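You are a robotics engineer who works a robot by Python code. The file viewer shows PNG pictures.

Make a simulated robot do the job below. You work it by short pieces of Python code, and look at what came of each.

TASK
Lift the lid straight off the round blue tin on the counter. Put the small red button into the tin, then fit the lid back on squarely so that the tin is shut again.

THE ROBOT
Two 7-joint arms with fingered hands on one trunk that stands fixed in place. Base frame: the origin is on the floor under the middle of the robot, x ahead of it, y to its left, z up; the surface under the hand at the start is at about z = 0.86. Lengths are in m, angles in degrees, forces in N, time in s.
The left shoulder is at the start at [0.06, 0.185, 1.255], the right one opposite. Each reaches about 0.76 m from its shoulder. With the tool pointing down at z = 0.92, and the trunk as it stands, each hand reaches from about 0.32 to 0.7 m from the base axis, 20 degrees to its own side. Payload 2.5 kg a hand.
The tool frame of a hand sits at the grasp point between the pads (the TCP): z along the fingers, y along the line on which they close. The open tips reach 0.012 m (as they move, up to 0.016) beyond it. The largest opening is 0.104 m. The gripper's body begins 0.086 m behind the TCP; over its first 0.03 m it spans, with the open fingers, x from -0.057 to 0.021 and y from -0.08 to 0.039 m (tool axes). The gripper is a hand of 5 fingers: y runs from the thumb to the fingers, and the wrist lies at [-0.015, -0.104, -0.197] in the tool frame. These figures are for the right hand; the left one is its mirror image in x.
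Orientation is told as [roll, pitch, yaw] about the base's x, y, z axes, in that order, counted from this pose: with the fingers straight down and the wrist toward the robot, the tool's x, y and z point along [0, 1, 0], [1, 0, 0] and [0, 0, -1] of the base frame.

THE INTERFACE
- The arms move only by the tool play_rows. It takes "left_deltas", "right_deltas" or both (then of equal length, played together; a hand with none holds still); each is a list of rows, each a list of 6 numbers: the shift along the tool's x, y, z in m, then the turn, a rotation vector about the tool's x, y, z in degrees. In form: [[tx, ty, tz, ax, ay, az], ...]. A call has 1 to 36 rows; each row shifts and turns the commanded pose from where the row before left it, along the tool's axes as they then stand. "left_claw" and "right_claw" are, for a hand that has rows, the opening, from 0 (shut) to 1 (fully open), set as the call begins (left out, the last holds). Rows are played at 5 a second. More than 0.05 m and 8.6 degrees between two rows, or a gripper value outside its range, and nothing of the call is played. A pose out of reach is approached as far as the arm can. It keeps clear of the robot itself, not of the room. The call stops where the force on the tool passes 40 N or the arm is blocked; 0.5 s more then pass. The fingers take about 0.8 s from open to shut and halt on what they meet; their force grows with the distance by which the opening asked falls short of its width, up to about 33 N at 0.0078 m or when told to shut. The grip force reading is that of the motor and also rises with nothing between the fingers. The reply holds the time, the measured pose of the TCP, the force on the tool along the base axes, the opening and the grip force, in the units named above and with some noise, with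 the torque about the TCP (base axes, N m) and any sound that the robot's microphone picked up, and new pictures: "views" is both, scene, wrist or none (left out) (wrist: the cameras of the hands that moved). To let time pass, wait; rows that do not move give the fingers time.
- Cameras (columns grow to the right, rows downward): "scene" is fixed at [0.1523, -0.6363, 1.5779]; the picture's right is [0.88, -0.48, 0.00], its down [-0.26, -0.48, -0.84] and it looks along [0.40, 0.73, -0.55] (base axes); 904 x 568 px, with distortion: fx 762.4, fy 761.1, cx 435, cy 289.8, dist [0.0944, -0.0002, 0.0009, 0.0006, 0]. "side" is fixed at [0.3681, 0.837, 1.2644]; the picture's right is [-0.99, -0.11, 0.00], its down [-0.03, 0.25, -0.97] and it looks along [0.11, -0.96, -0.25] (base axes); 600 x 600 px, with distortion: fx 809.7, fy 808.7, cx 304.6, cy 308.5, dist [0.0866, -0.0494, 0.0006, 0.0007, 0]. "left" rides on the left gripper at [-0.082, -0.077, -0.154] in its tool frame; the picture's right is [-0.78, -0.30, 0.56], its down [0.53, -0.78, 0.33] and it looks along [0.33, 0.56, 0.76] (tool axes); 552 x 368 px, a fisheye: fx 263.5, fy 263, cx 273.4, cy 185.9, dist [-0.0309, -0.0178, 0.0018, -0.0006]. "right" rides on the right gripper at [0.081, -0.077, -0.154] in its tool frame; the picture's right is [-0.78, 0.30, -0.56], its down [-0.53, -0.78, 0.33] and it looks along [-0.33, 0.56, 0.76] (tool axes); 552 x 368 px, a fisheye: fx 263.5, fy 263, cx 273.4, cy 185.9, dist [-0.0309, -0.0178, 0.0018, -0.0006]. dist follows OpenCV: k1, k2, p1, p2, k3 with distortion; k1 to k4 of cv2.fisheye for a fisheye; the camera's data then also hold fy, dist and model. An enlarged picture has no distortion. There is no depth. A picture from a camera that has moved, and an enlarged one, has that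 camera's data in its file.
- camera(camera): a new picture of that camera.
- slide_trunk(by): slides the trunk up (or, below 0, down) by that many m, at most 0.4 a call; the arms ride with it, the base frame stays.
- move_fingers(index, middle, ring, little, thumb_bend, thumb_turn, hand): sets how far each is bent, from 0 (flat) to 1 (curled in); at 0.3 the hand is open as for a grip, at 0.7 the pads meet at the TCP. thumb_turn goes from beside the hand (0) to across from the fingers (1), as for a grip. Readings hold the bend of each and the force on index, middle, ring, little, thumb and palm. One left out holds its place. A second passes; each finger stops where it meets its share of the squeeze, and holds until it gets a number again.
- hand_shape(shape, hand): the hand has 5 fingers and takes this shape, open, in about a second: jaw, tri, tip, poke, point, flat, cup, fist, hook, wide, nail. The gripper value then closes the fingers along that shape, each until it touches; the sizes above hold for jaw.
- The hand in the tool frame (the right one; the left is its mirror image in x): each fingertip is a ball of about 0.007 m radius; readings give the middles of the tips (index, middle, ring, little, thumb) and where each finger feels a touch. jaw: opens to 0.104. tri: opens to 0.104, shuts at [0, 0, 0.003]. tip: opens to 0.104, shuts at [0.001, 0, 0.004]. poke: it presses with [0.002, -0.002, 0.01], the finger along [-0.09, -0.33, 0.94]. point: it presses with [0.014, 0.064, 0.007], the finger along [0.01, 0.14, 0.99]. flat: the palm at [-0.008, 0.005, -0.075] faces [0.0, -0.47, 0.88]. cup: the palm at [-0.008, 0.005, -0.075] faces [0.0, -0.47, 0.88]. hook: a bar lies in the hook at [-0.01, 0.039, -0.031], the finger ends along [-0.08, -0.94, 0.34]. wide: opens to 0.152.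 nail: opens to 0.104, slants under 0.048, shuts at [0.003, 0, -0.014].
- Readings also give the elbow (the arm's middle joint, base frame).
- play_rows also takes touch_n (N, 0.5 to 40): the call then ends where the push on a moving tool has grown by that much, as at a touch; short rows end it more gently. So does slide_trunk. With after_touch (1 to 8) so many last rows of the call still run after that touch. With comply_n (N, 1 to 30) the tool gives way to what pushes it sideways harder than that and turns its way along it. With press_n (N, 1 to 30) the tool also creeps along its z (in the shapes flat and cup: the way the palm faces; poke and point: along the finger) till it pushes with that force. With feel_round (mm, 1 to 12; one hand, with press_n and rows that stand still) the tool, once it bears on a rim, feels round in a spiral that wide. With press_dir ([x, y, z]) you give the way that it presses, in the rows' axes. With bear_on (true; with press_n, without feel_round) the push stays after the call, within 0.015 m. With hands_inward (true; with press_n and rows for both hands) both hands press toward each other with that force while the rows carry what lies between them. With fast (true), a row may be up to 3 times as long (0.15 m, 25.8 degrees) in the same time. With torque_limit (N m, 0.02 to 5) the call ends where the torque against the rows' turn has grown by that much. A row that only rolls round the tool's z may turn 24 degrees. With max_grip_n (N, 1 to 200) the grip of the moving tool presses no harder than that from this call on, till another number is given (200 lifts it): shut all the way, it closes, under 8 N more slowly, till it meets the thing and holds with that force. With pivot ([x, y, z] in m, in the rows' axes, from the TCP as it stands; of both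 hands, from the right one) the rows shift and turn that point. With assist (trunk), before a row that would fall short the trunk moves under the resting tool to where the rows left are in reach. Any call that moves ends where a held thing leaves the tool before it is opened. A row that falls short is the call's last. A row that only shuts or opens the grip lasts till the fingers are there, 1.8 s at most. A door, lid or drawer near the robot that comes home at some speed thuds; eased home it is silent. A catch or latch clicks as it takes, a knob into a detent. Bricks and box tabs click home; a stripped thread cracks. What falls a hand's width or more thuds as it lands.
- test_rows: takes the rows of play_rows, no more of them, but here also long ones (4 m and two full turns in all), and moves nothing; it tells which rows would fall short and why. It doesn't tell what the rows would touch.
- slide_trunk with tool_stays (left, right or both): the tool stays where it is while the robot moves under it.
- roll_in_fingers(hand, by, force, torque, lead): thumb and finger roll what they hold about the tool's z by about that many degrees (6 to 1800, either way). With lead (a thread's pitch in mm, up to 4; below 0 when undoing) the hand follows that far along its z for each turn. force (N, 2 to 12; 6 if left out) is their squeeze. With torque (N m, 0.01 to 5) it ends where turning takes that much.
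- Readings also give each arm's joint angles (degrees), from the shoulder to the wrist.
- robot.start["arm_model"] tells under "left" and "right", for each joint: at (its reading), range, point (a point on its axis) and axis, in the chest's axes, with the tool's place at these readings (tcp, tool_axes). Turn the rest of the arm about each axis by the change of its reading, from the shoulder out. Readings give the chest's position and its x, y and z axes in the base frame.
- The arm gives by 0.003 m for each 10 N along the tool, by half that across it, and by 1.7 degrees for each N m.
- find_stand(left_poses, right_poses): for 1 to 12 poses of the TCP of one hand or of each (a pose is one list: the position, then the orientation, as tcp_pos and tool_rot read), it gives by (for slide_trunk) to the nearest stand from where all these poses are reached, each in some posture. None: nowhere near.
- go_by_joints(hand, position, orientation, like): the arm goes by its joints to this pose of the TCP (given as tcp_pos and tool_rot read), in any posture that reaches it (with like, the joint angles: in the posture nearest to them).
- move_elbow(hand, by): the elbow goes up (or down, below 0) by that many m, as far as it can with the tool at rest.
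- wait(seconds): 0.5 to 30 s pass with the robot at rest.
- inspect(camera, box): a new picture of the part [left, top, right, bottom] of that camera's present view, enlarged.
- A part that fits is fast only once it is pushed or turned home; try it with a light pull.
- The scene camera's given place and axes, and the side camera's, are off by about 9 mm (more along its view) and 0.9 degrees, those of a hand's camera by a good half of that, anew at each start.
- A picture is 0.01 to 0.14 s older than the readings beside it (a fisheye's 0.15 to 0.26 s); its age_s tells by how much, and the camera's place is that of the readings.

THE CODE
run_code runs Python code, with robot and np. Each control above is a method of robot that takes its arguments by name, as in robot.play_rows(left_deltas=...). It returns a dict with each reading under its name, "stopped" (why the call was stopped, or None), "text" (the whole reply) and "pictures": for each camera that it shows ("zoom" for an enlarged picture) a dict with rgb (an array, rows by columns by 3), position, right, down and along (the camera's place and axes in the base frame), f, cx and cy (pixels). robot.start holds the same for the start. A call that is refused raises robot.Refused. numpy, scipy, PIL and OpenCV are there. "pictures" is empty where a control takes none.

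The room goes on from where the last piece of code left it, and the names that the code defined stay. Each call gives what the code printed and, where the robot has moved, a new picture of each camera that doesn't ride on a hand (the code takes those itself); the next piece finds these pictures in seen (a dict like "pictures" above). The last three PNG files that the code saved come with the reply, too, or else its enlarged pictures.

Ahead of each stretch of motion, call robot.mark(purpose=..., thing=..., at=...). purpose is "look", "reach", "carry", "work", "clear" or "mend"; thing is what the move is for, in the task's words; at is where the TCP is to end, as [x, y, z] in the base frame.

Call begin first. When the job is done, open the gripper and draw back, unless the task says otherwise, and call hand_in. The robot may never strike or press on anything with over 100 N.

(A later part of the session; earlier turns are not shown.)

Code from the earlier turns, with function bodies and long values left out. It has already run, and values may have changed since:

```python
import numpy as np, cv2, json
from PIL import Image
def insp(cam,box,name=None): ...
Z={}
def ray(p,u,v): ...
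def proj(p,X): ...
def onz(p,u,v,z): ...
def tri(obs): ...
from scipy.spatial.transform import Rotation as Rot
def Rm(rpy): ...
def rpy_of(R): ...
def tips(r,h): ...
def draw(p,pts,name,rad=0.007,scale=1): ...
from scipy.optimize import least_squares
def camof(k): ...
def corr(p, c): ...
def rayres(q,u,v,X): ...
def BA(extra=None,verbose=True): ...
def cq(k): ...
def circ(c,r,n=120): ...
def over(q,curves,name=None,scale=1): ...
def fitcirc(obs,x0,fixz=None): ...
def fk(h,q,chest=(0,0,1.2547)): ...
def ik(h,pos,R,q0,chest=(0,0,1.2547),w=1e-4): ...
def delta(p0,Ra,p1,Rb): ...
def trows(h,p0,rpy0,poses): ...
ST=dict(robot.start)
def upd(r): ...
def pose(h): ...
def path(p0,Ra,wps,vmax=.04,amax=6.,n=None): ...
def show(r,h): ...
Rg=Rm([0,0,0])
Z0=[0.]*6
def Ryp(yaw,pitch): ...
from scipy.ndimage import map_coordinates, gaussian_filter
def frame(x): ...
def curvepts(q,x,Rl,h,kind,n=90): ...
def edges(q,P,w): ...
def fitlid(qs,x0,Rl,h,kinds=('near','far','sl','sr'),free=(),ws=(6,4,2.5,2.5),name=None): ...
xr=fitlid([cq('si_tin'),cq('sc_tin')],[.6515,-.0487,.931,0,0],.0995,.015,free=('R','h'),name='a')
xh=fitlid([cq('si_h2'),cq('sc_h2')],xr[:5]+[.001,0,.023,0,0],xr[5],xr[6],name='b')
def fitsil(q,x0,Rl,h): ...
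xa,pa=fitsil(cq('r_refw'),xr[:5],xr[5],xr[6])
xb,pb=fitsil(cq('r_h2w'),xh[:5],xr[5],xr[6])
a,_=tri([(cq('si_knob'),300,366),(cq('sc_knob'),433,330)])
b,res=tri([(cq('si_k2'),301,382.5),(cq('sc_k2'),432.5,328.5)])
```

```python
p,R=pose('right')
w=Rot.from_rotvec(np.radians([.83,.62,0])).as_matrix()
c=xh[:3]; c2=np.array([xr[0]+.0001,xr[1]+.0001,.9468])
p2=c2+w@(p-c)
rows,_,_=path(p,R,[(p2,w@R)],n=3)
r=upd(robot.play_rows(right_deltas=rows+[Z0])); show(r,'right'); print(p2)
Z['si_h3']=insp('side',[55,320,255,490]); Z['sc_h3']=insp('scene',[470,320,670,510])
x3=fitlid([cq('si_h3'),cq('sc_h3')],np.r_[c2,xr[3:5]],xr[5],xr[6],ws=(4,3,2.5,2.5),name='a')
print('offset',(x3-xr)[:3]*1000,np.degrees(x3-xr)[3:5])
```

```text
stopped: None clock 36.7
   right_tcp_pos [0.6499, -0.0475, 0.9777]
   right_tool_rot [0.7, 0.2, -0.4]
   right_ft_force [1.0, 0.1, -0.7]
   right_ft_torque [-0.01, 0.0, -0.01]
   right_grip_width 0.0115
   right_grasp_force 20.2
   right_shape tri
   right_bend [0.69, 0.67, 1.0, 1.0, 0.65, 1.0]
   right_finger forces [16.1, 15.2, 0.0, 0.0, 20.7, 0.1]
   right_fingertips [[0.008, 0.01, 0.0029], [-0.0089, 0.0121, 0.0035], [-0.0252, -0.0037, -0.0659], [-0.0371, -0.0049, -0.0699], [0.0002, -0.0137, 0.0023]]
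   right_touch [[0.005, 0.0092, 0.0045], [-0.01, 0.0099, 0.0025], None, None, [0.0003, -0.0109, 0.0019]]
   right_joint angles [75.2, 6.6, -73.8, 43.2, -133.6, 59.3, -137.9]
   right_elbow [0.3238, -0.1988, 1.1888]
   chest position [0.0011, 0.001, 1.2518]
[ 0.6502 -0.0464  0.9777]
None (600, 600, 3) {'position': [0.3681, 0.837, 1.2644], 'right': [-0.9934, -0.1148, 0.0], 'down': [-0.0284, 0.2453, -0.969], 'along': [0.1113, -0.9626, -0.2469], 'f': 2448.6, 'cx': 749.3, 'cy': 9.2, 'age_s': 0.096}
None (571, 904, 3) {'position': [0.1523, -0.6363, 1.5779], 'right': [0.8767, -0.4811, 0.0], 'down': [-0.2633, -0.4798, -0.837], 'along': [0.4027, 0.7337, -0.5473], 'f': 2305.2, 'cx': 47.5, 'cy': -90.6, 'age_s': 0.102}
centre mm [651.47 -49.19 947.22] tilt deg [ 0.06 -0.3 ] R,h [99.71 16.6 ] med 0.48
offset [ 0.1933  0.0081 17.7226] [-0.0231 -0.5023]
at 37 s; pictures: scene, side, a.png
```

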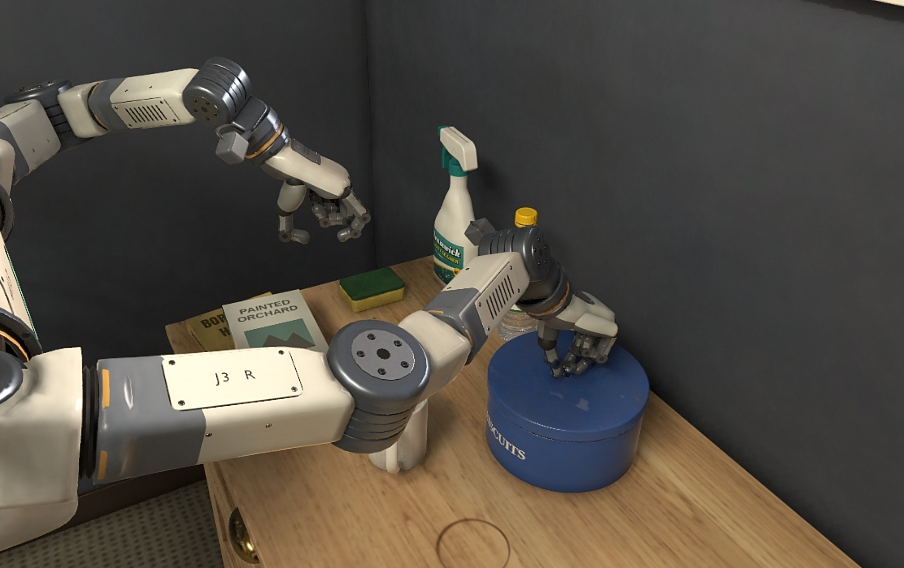

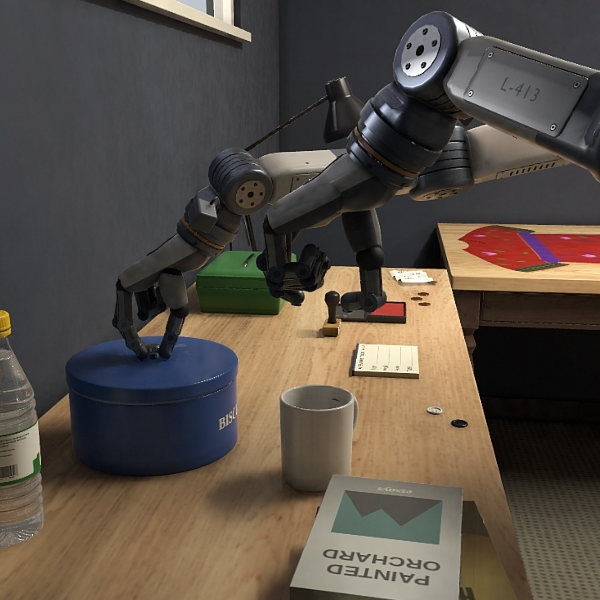

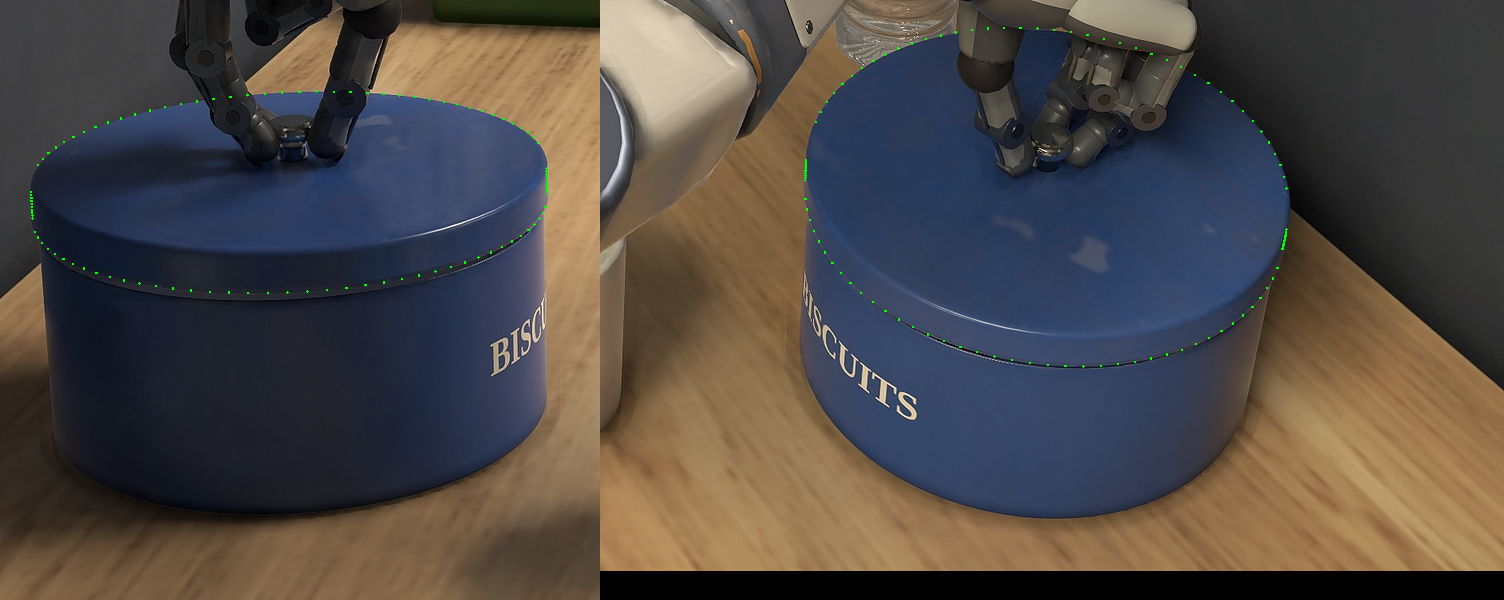

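```python
p,R=pose('right')
robot.mark(purpose='work',thing='lid of the round blue tin (fit on and press home)',at=[float(p[0]),float(p[1]),.959])
d=R.T@np.array([0,0,-1.])
rows=[[float(a) for a in d*s]+[0,0,0] for s in(.002,.003,.003,.003,.003,.003,.002,.002)]
r=upd(robot.play_rows(right_deltas=rows,touch_n=8)); show(r,'right'); print([l for l in r['text'].split('\n') if not l.startswith(('left_','right_'))])
Z['si_h4']=insp('side',[55,320,255,490],'si_h4'); Z['sc_h4']=insp('scene',[470,320,670,510],'sc_h4')
dz=ST['right_tcp_pos'][2]-p[2]
x4=fitlid([cq('si_h4'),cq('sc_h4')],np.r_[x3[:3]+[0,0,dz],xr[3:5]],xr[5],xr[6],ws=(5,3,2.5,2.5),name='a')
print('offset',(x4-xr)[:3]*1000,np.degrees(x4-xr)[3:5])
```

```text
stopped: None clock 38.5
   right_tcp_pos [0.6511, -0.0484, 0.9614]
   right_tool_rot [0.7, 0.2, -0.5]
   right_ft_force [-0.3, -0.9, 4.5]
   right_ft_torque [0.02, 0.14, 0.03]
   right_grip_width 0.0116
   right_grasp_force 19.8
   right_shape tri
   right_bend [0.69, 0.67, 1.0, 1.0, 0.65, 1.0]
   right_finger forces [16.2, 16.5, 0.0, 0.1, 27.0, 0.0]
   right_fingertips [[0.008, 0.01, 0.0029], [-0.0089, 0.0121, 0.0035], [-0.0252, -0.0037, -0.0659], [-0.0371, -0.0049, -0.0699], [0.0007, -0.0131, 0.0019]]
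   right_touch [[0.0049, 0.0092, 0.0041], [-0.009, 0.0096, 0.0035], None, None, [0.0014, -0.0116, 0.0047]]
   right_joint angles [73.7, 5.6, -74.5, 40.9, -134.0, 56.7, -138.0]
   right_elbow [0.3199, -0.1893, 1.1821]
   chest position [-0.0003, -0.0002, 1.2517]
['clock: 38.5', "right joints allow a turn about the tool's z of: [30.0, -20.0]", 'trunk travel left (down, up): [-0.646, 0.294]', 'chest position: [-0.0003, -0.0002, 1.2517]', 'chest axes: [[1.0, 0.0, 0.0005], [0.0, 1.0, 0.0001], [-0.0005, -0.0001, 1.0]]', 'heard: snap']
si_h4 (600, 600, 3) {'position': [0.3681, 0.837, 1.2644], 'right': [-0.9934, -0.1148, 0.0], 'down': [-0.0284, 0.2453, -0.969], 'along': [0.1113, -0.9626, -0.2469], 'f': 2448.6, 'cx': 749.3, 'cy': 9.2, 'age_s': 0.105}
sc_h4 (571, 904, 3) {'position': [0.1523, -0.6363, 1.5779], 'right': [0.8767, -0.4811, 0.0], 'down': [-0.2633, -0.4798, -0.837], 'along': [0.4027, 0.7337, -0.5473], 'f': 2305.2, 'cx': 47.5, 'cy': -90.6, 'age_s': 0.11}
centre mm [651.26 -48.91 929.66] tilt deg [ 0.  -0.1] R,h [99.71 16.6 ] med 0.25
offset [-0.0149  0.2974  0.1564] [-0.0825 -0.2976]
at 39 s; pictures: scene, side, si_h4.png, sc_h4.png, a.png
```

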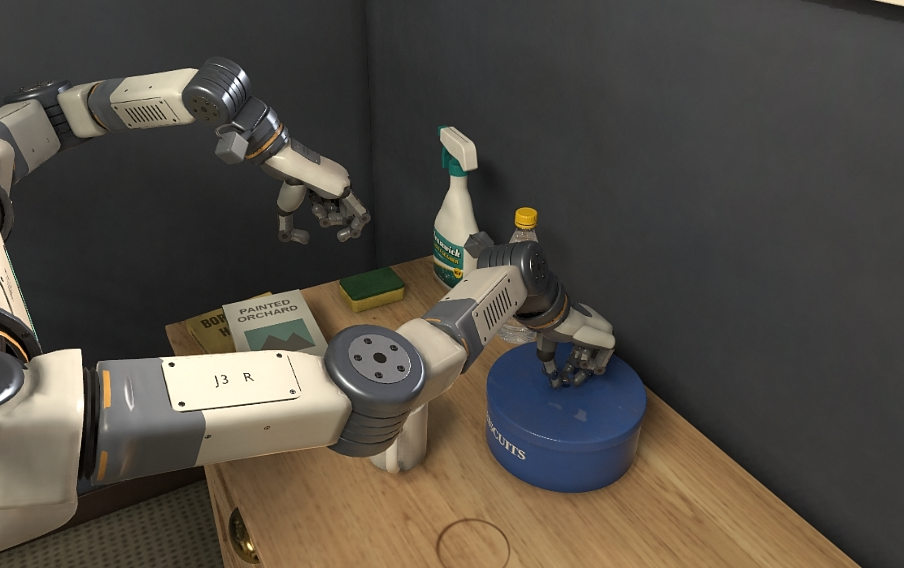

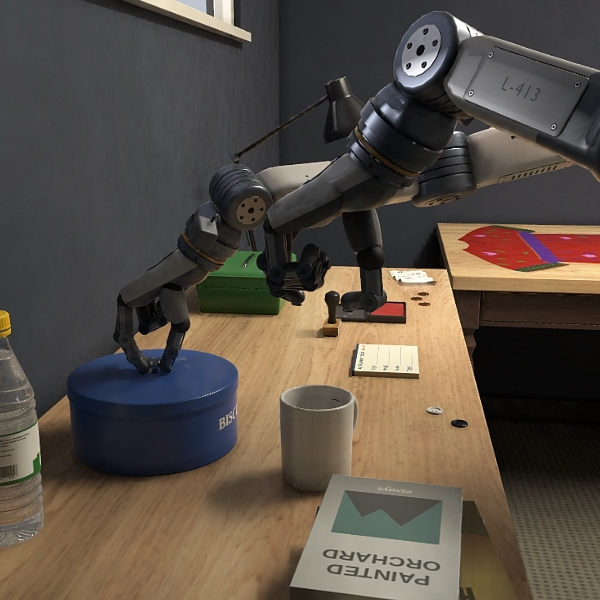

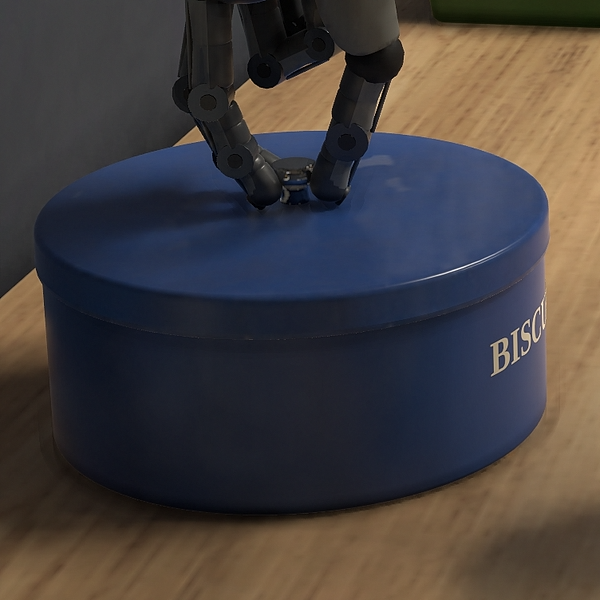

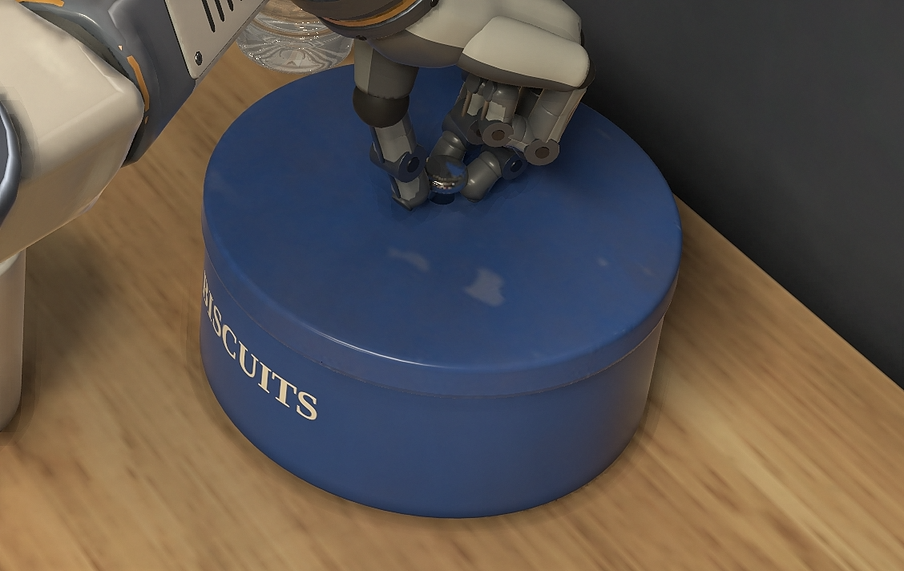

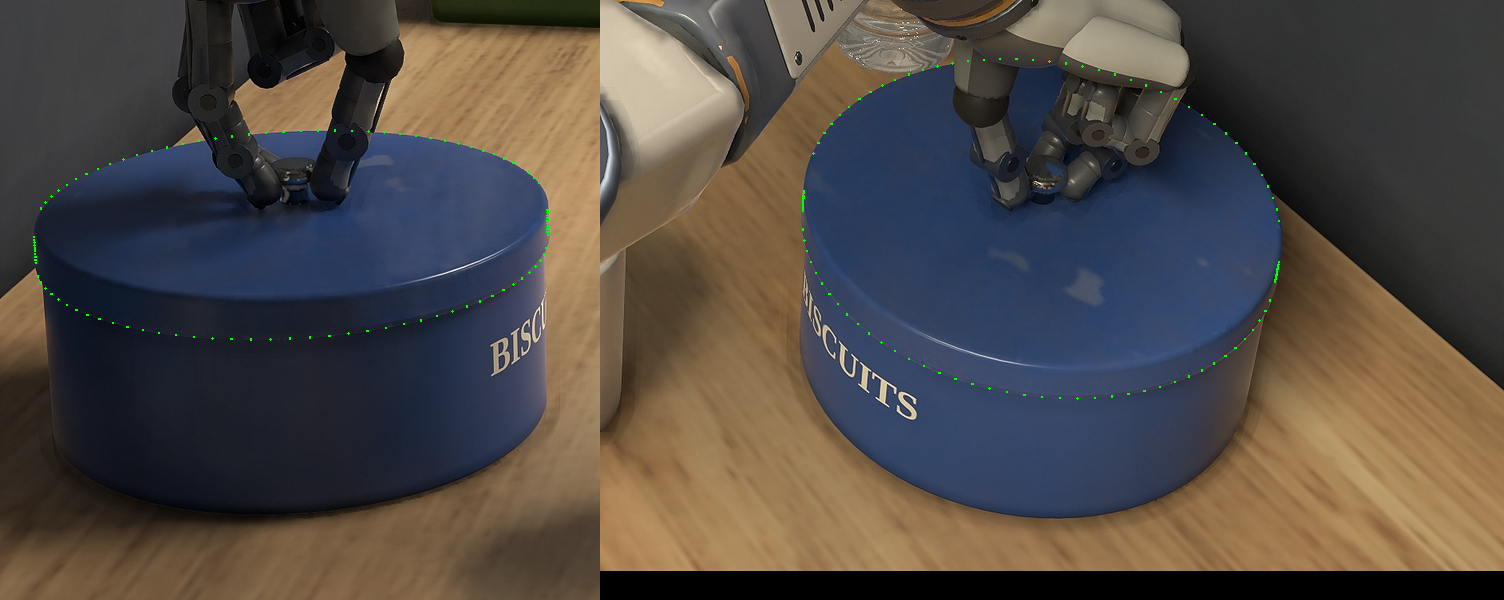

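```python
r=upd(robot.play_rows(right_deltas=[Z0]*5,press_n=12)); print(r['stopped'],r['right_tcp_pos'],r['right_ft_force'],r.get('right_mean force'),[l for l in r['text'].split('\n') if 'heard' in l])
END=np.array([.52,-.21,1.12])
robot.mark(purpose='clear',thing='lid of the round blue tin',at=END.tolist())
r=upd(robot.play_rows(right_deltas=[[0,0,-.001,0,0,0],Z0,Z0],right_claw=0.45)); show(r,'right'); print([l for l in r['text'].split('\n') if 'heard' in l])
if r['right_grip_width']>.035:
    p,R=pose('right')
    rows,Q,RR=path(p,R,[(p+[-.002,-.002,.04],Rg),(np.array([.60,-.11,1.07]),Rg),(END,Rg)])
    t=robot.test_rows(right_deltas=rows)['text']; assert 'every row' in t
    r=upd(robot.play_rows(right_deltas=rows,right_claw=0.8)); show(r,'right'); print([l for l in r['text'].split('\n') if 'heard' in l])
Z['si_f']=insp('side',[55,320,255,490],'si_f'); Z['sc_f']=insp('scene',[470,320,670,510],'sc_f')
xf=fitlid([cq('si_f'),cq('sc_f')],xr[:5],xr[5],xr[6],ws=(4,3,2.5,2.5))
print('offset',(xf-xr)[:3]*1000,np.degrees(xf-xr)[3:5])
Image.fromarray(np.clip(np.abs(Z['si_f']['rgb'].astype(int)-Z['si_tin']['rgb'].astype(int))*4,0,255).astype(np.uint8)).save('diff.png')
```

```text
None [0.6511, -0.0483, 0.9614] [-0.5, -2.4, 10.4] [-2.45, -2.1, 9.24] []
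stopped: None clock 41.6
   right_tcp_pos [0.6504, -0.045, 0.9611]
   right_tool_rot [0.8, 0.1, -0.4]
   right_ft_force [-2.2, -1.0, 9.6]
   right_mean force [0.01, -0.24, 9.25]
   right_ft_torque [-0.05, 0.2, -0.02]
   right_grip_width 0.0539
   right_grasp_force 12.7
   right_shape tri
   right_bend [0.52, 0.5, 0.95, 0.96, 0.47, 1.0]
   right_finger forces [0.1, 2.1, 0.0, 0.1, 7.4, 0.0]
   right_fingertips [[0.0086, 0.0305, 0.0037], [-0.0088, 0.0339, 0.0036], [-0.0249, -0.0073, -0.055], [-0.0373, -0.0072, -0.0624], [0.0, -0.0362, 0.0032]]
   right_touch [None, [-0.0128, 0.0333, 0.0124], None, None, [0.0042, -0.0404, 0.0117]]
   right_joint angles [73.8, 5.2, -74.7, 40.3, -133.9, 56.4, -138.0]
   right_elbow [0.3235, -0.1926, 1.1809]
   chest position [-0.0003, 0.0005, 1.2524]
[]
stopped: None clock 44.0
   right_tcp_pos [0.5213, -0.2146, 1.1147]
   right_tool_rot [-0.1, 0.4, 0.1]
   right_ft_force [-0.1, -0.5, 0.2]
   right_ft_torque [0.0, -0.03, 0.0]
   right_grip_width 0.084
   right_grasp_force 0.1
   right_shape tri
   right_bend [0.38, 0.38, 0.95, 0.96, 0.38, 0.99]
   right_finger forces [0.0, 0.0, 0.0, 0.0, 0.0, 0.1]
   right_fingertips [[0.0085, 0.0494, 0.0045], [-0.0088, 0.049, 0.0041], [-0.0251, -0.0065, -0.0563], [-0.0373, -0.0072, -0.0624], [0.0003, -0.0493, 0.0028]]
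   right_joint angles [79.0, 53.6, -63.2, 101.6, -118.7, 82.2, -136.7]
   right_elbow [0.2329, -0.3932, 1.2274]
   chest position [0.0011, -0.0001, 1.2549]
[]
si_f (600, 600, 3) {'position': [0.3681, 0.837, 1.2644], 'right': [-0.9934, -0.1148, 0.0], 'down': [-0.0284, 0.2453, -0.969], 'along': [0.1113, -0.9626, -0.2469], 'f': 2448.6, 'cx': 749.3, 'cy': 9.2, 'age_s': 0.099}
sc_f (571, 904, 3) {'position': [0.1523, -0.6363, 1.5779], 'right': [0.8767, -0.4811, 0.0], 'down': [-0.2633, -0.4798, -0.837], 'along': [0.4027, 0.7337, -0.5473], 'f': 2305.2, 'cx': 47.5, 'cy': -90.6, 'age_s': 0.104}
centre mm [651.21 -49.08 929.48] tilt deg [0.08 0.21] R,h [99.71 16.6 ] med 0.27
offset [-0.0734  0.1272 -0.0255] [-0.0042  0.0078]
at 44 s; pictures: scene, side, si_f.png, sc_f.png, diff.png
```

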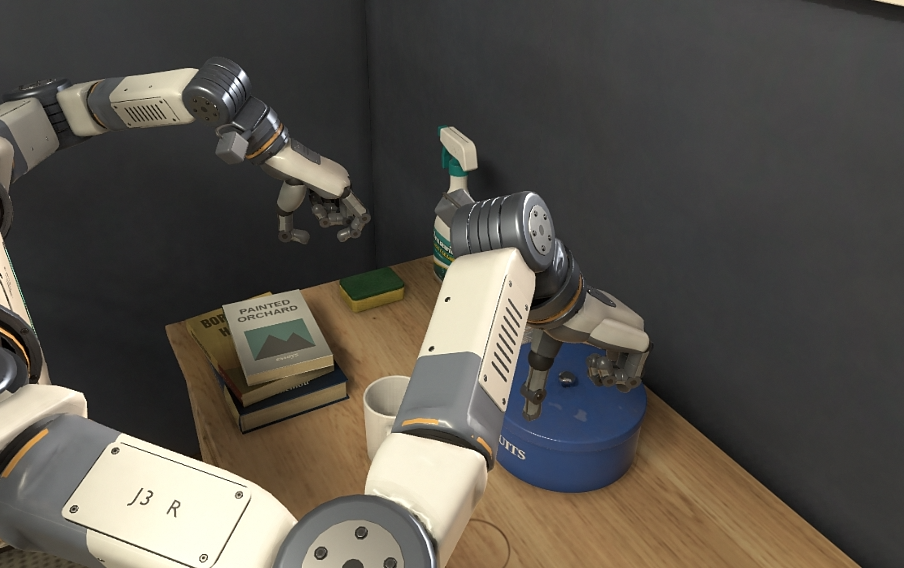

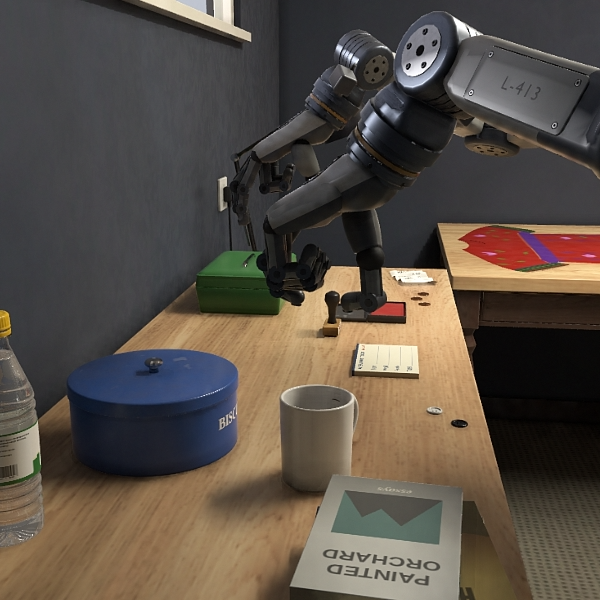

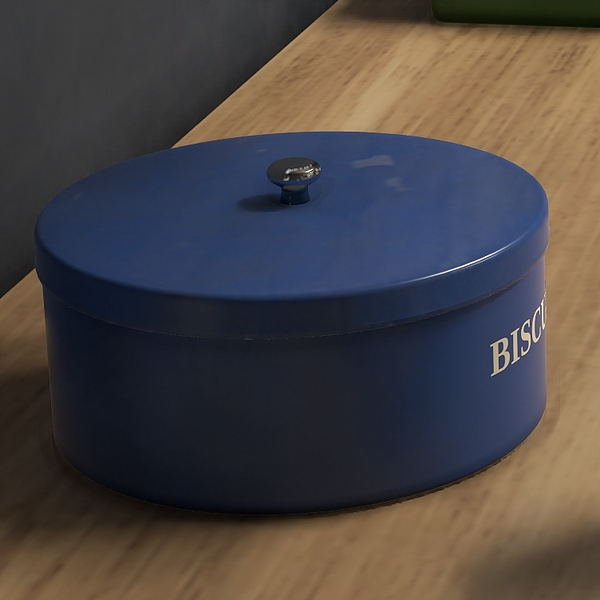

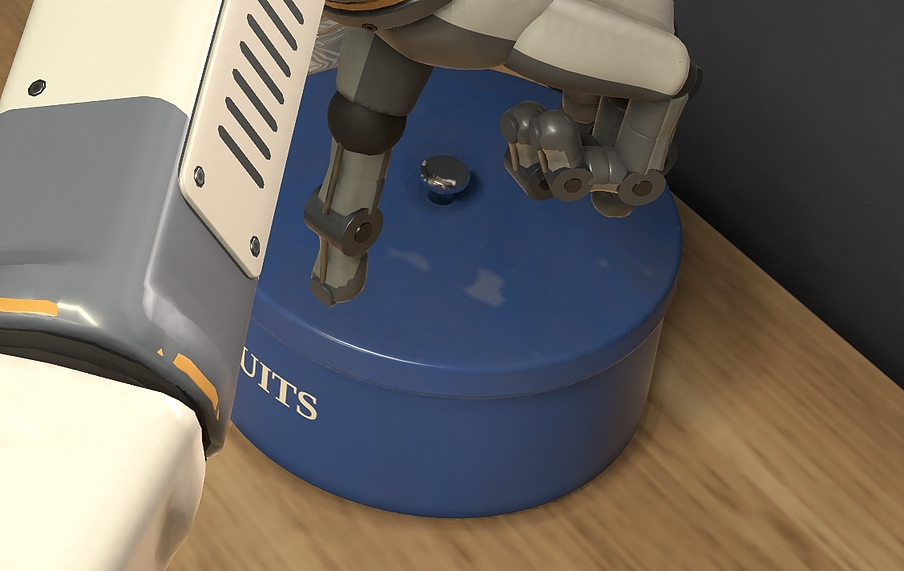

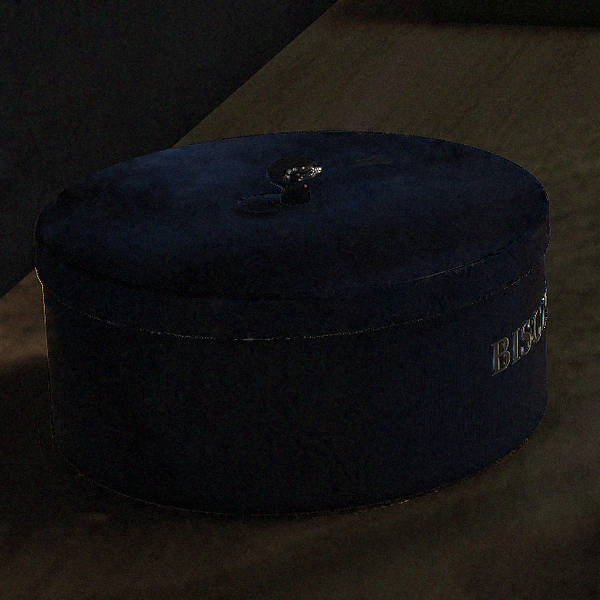

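Request:
hand_in()

```text
Handed in.
```

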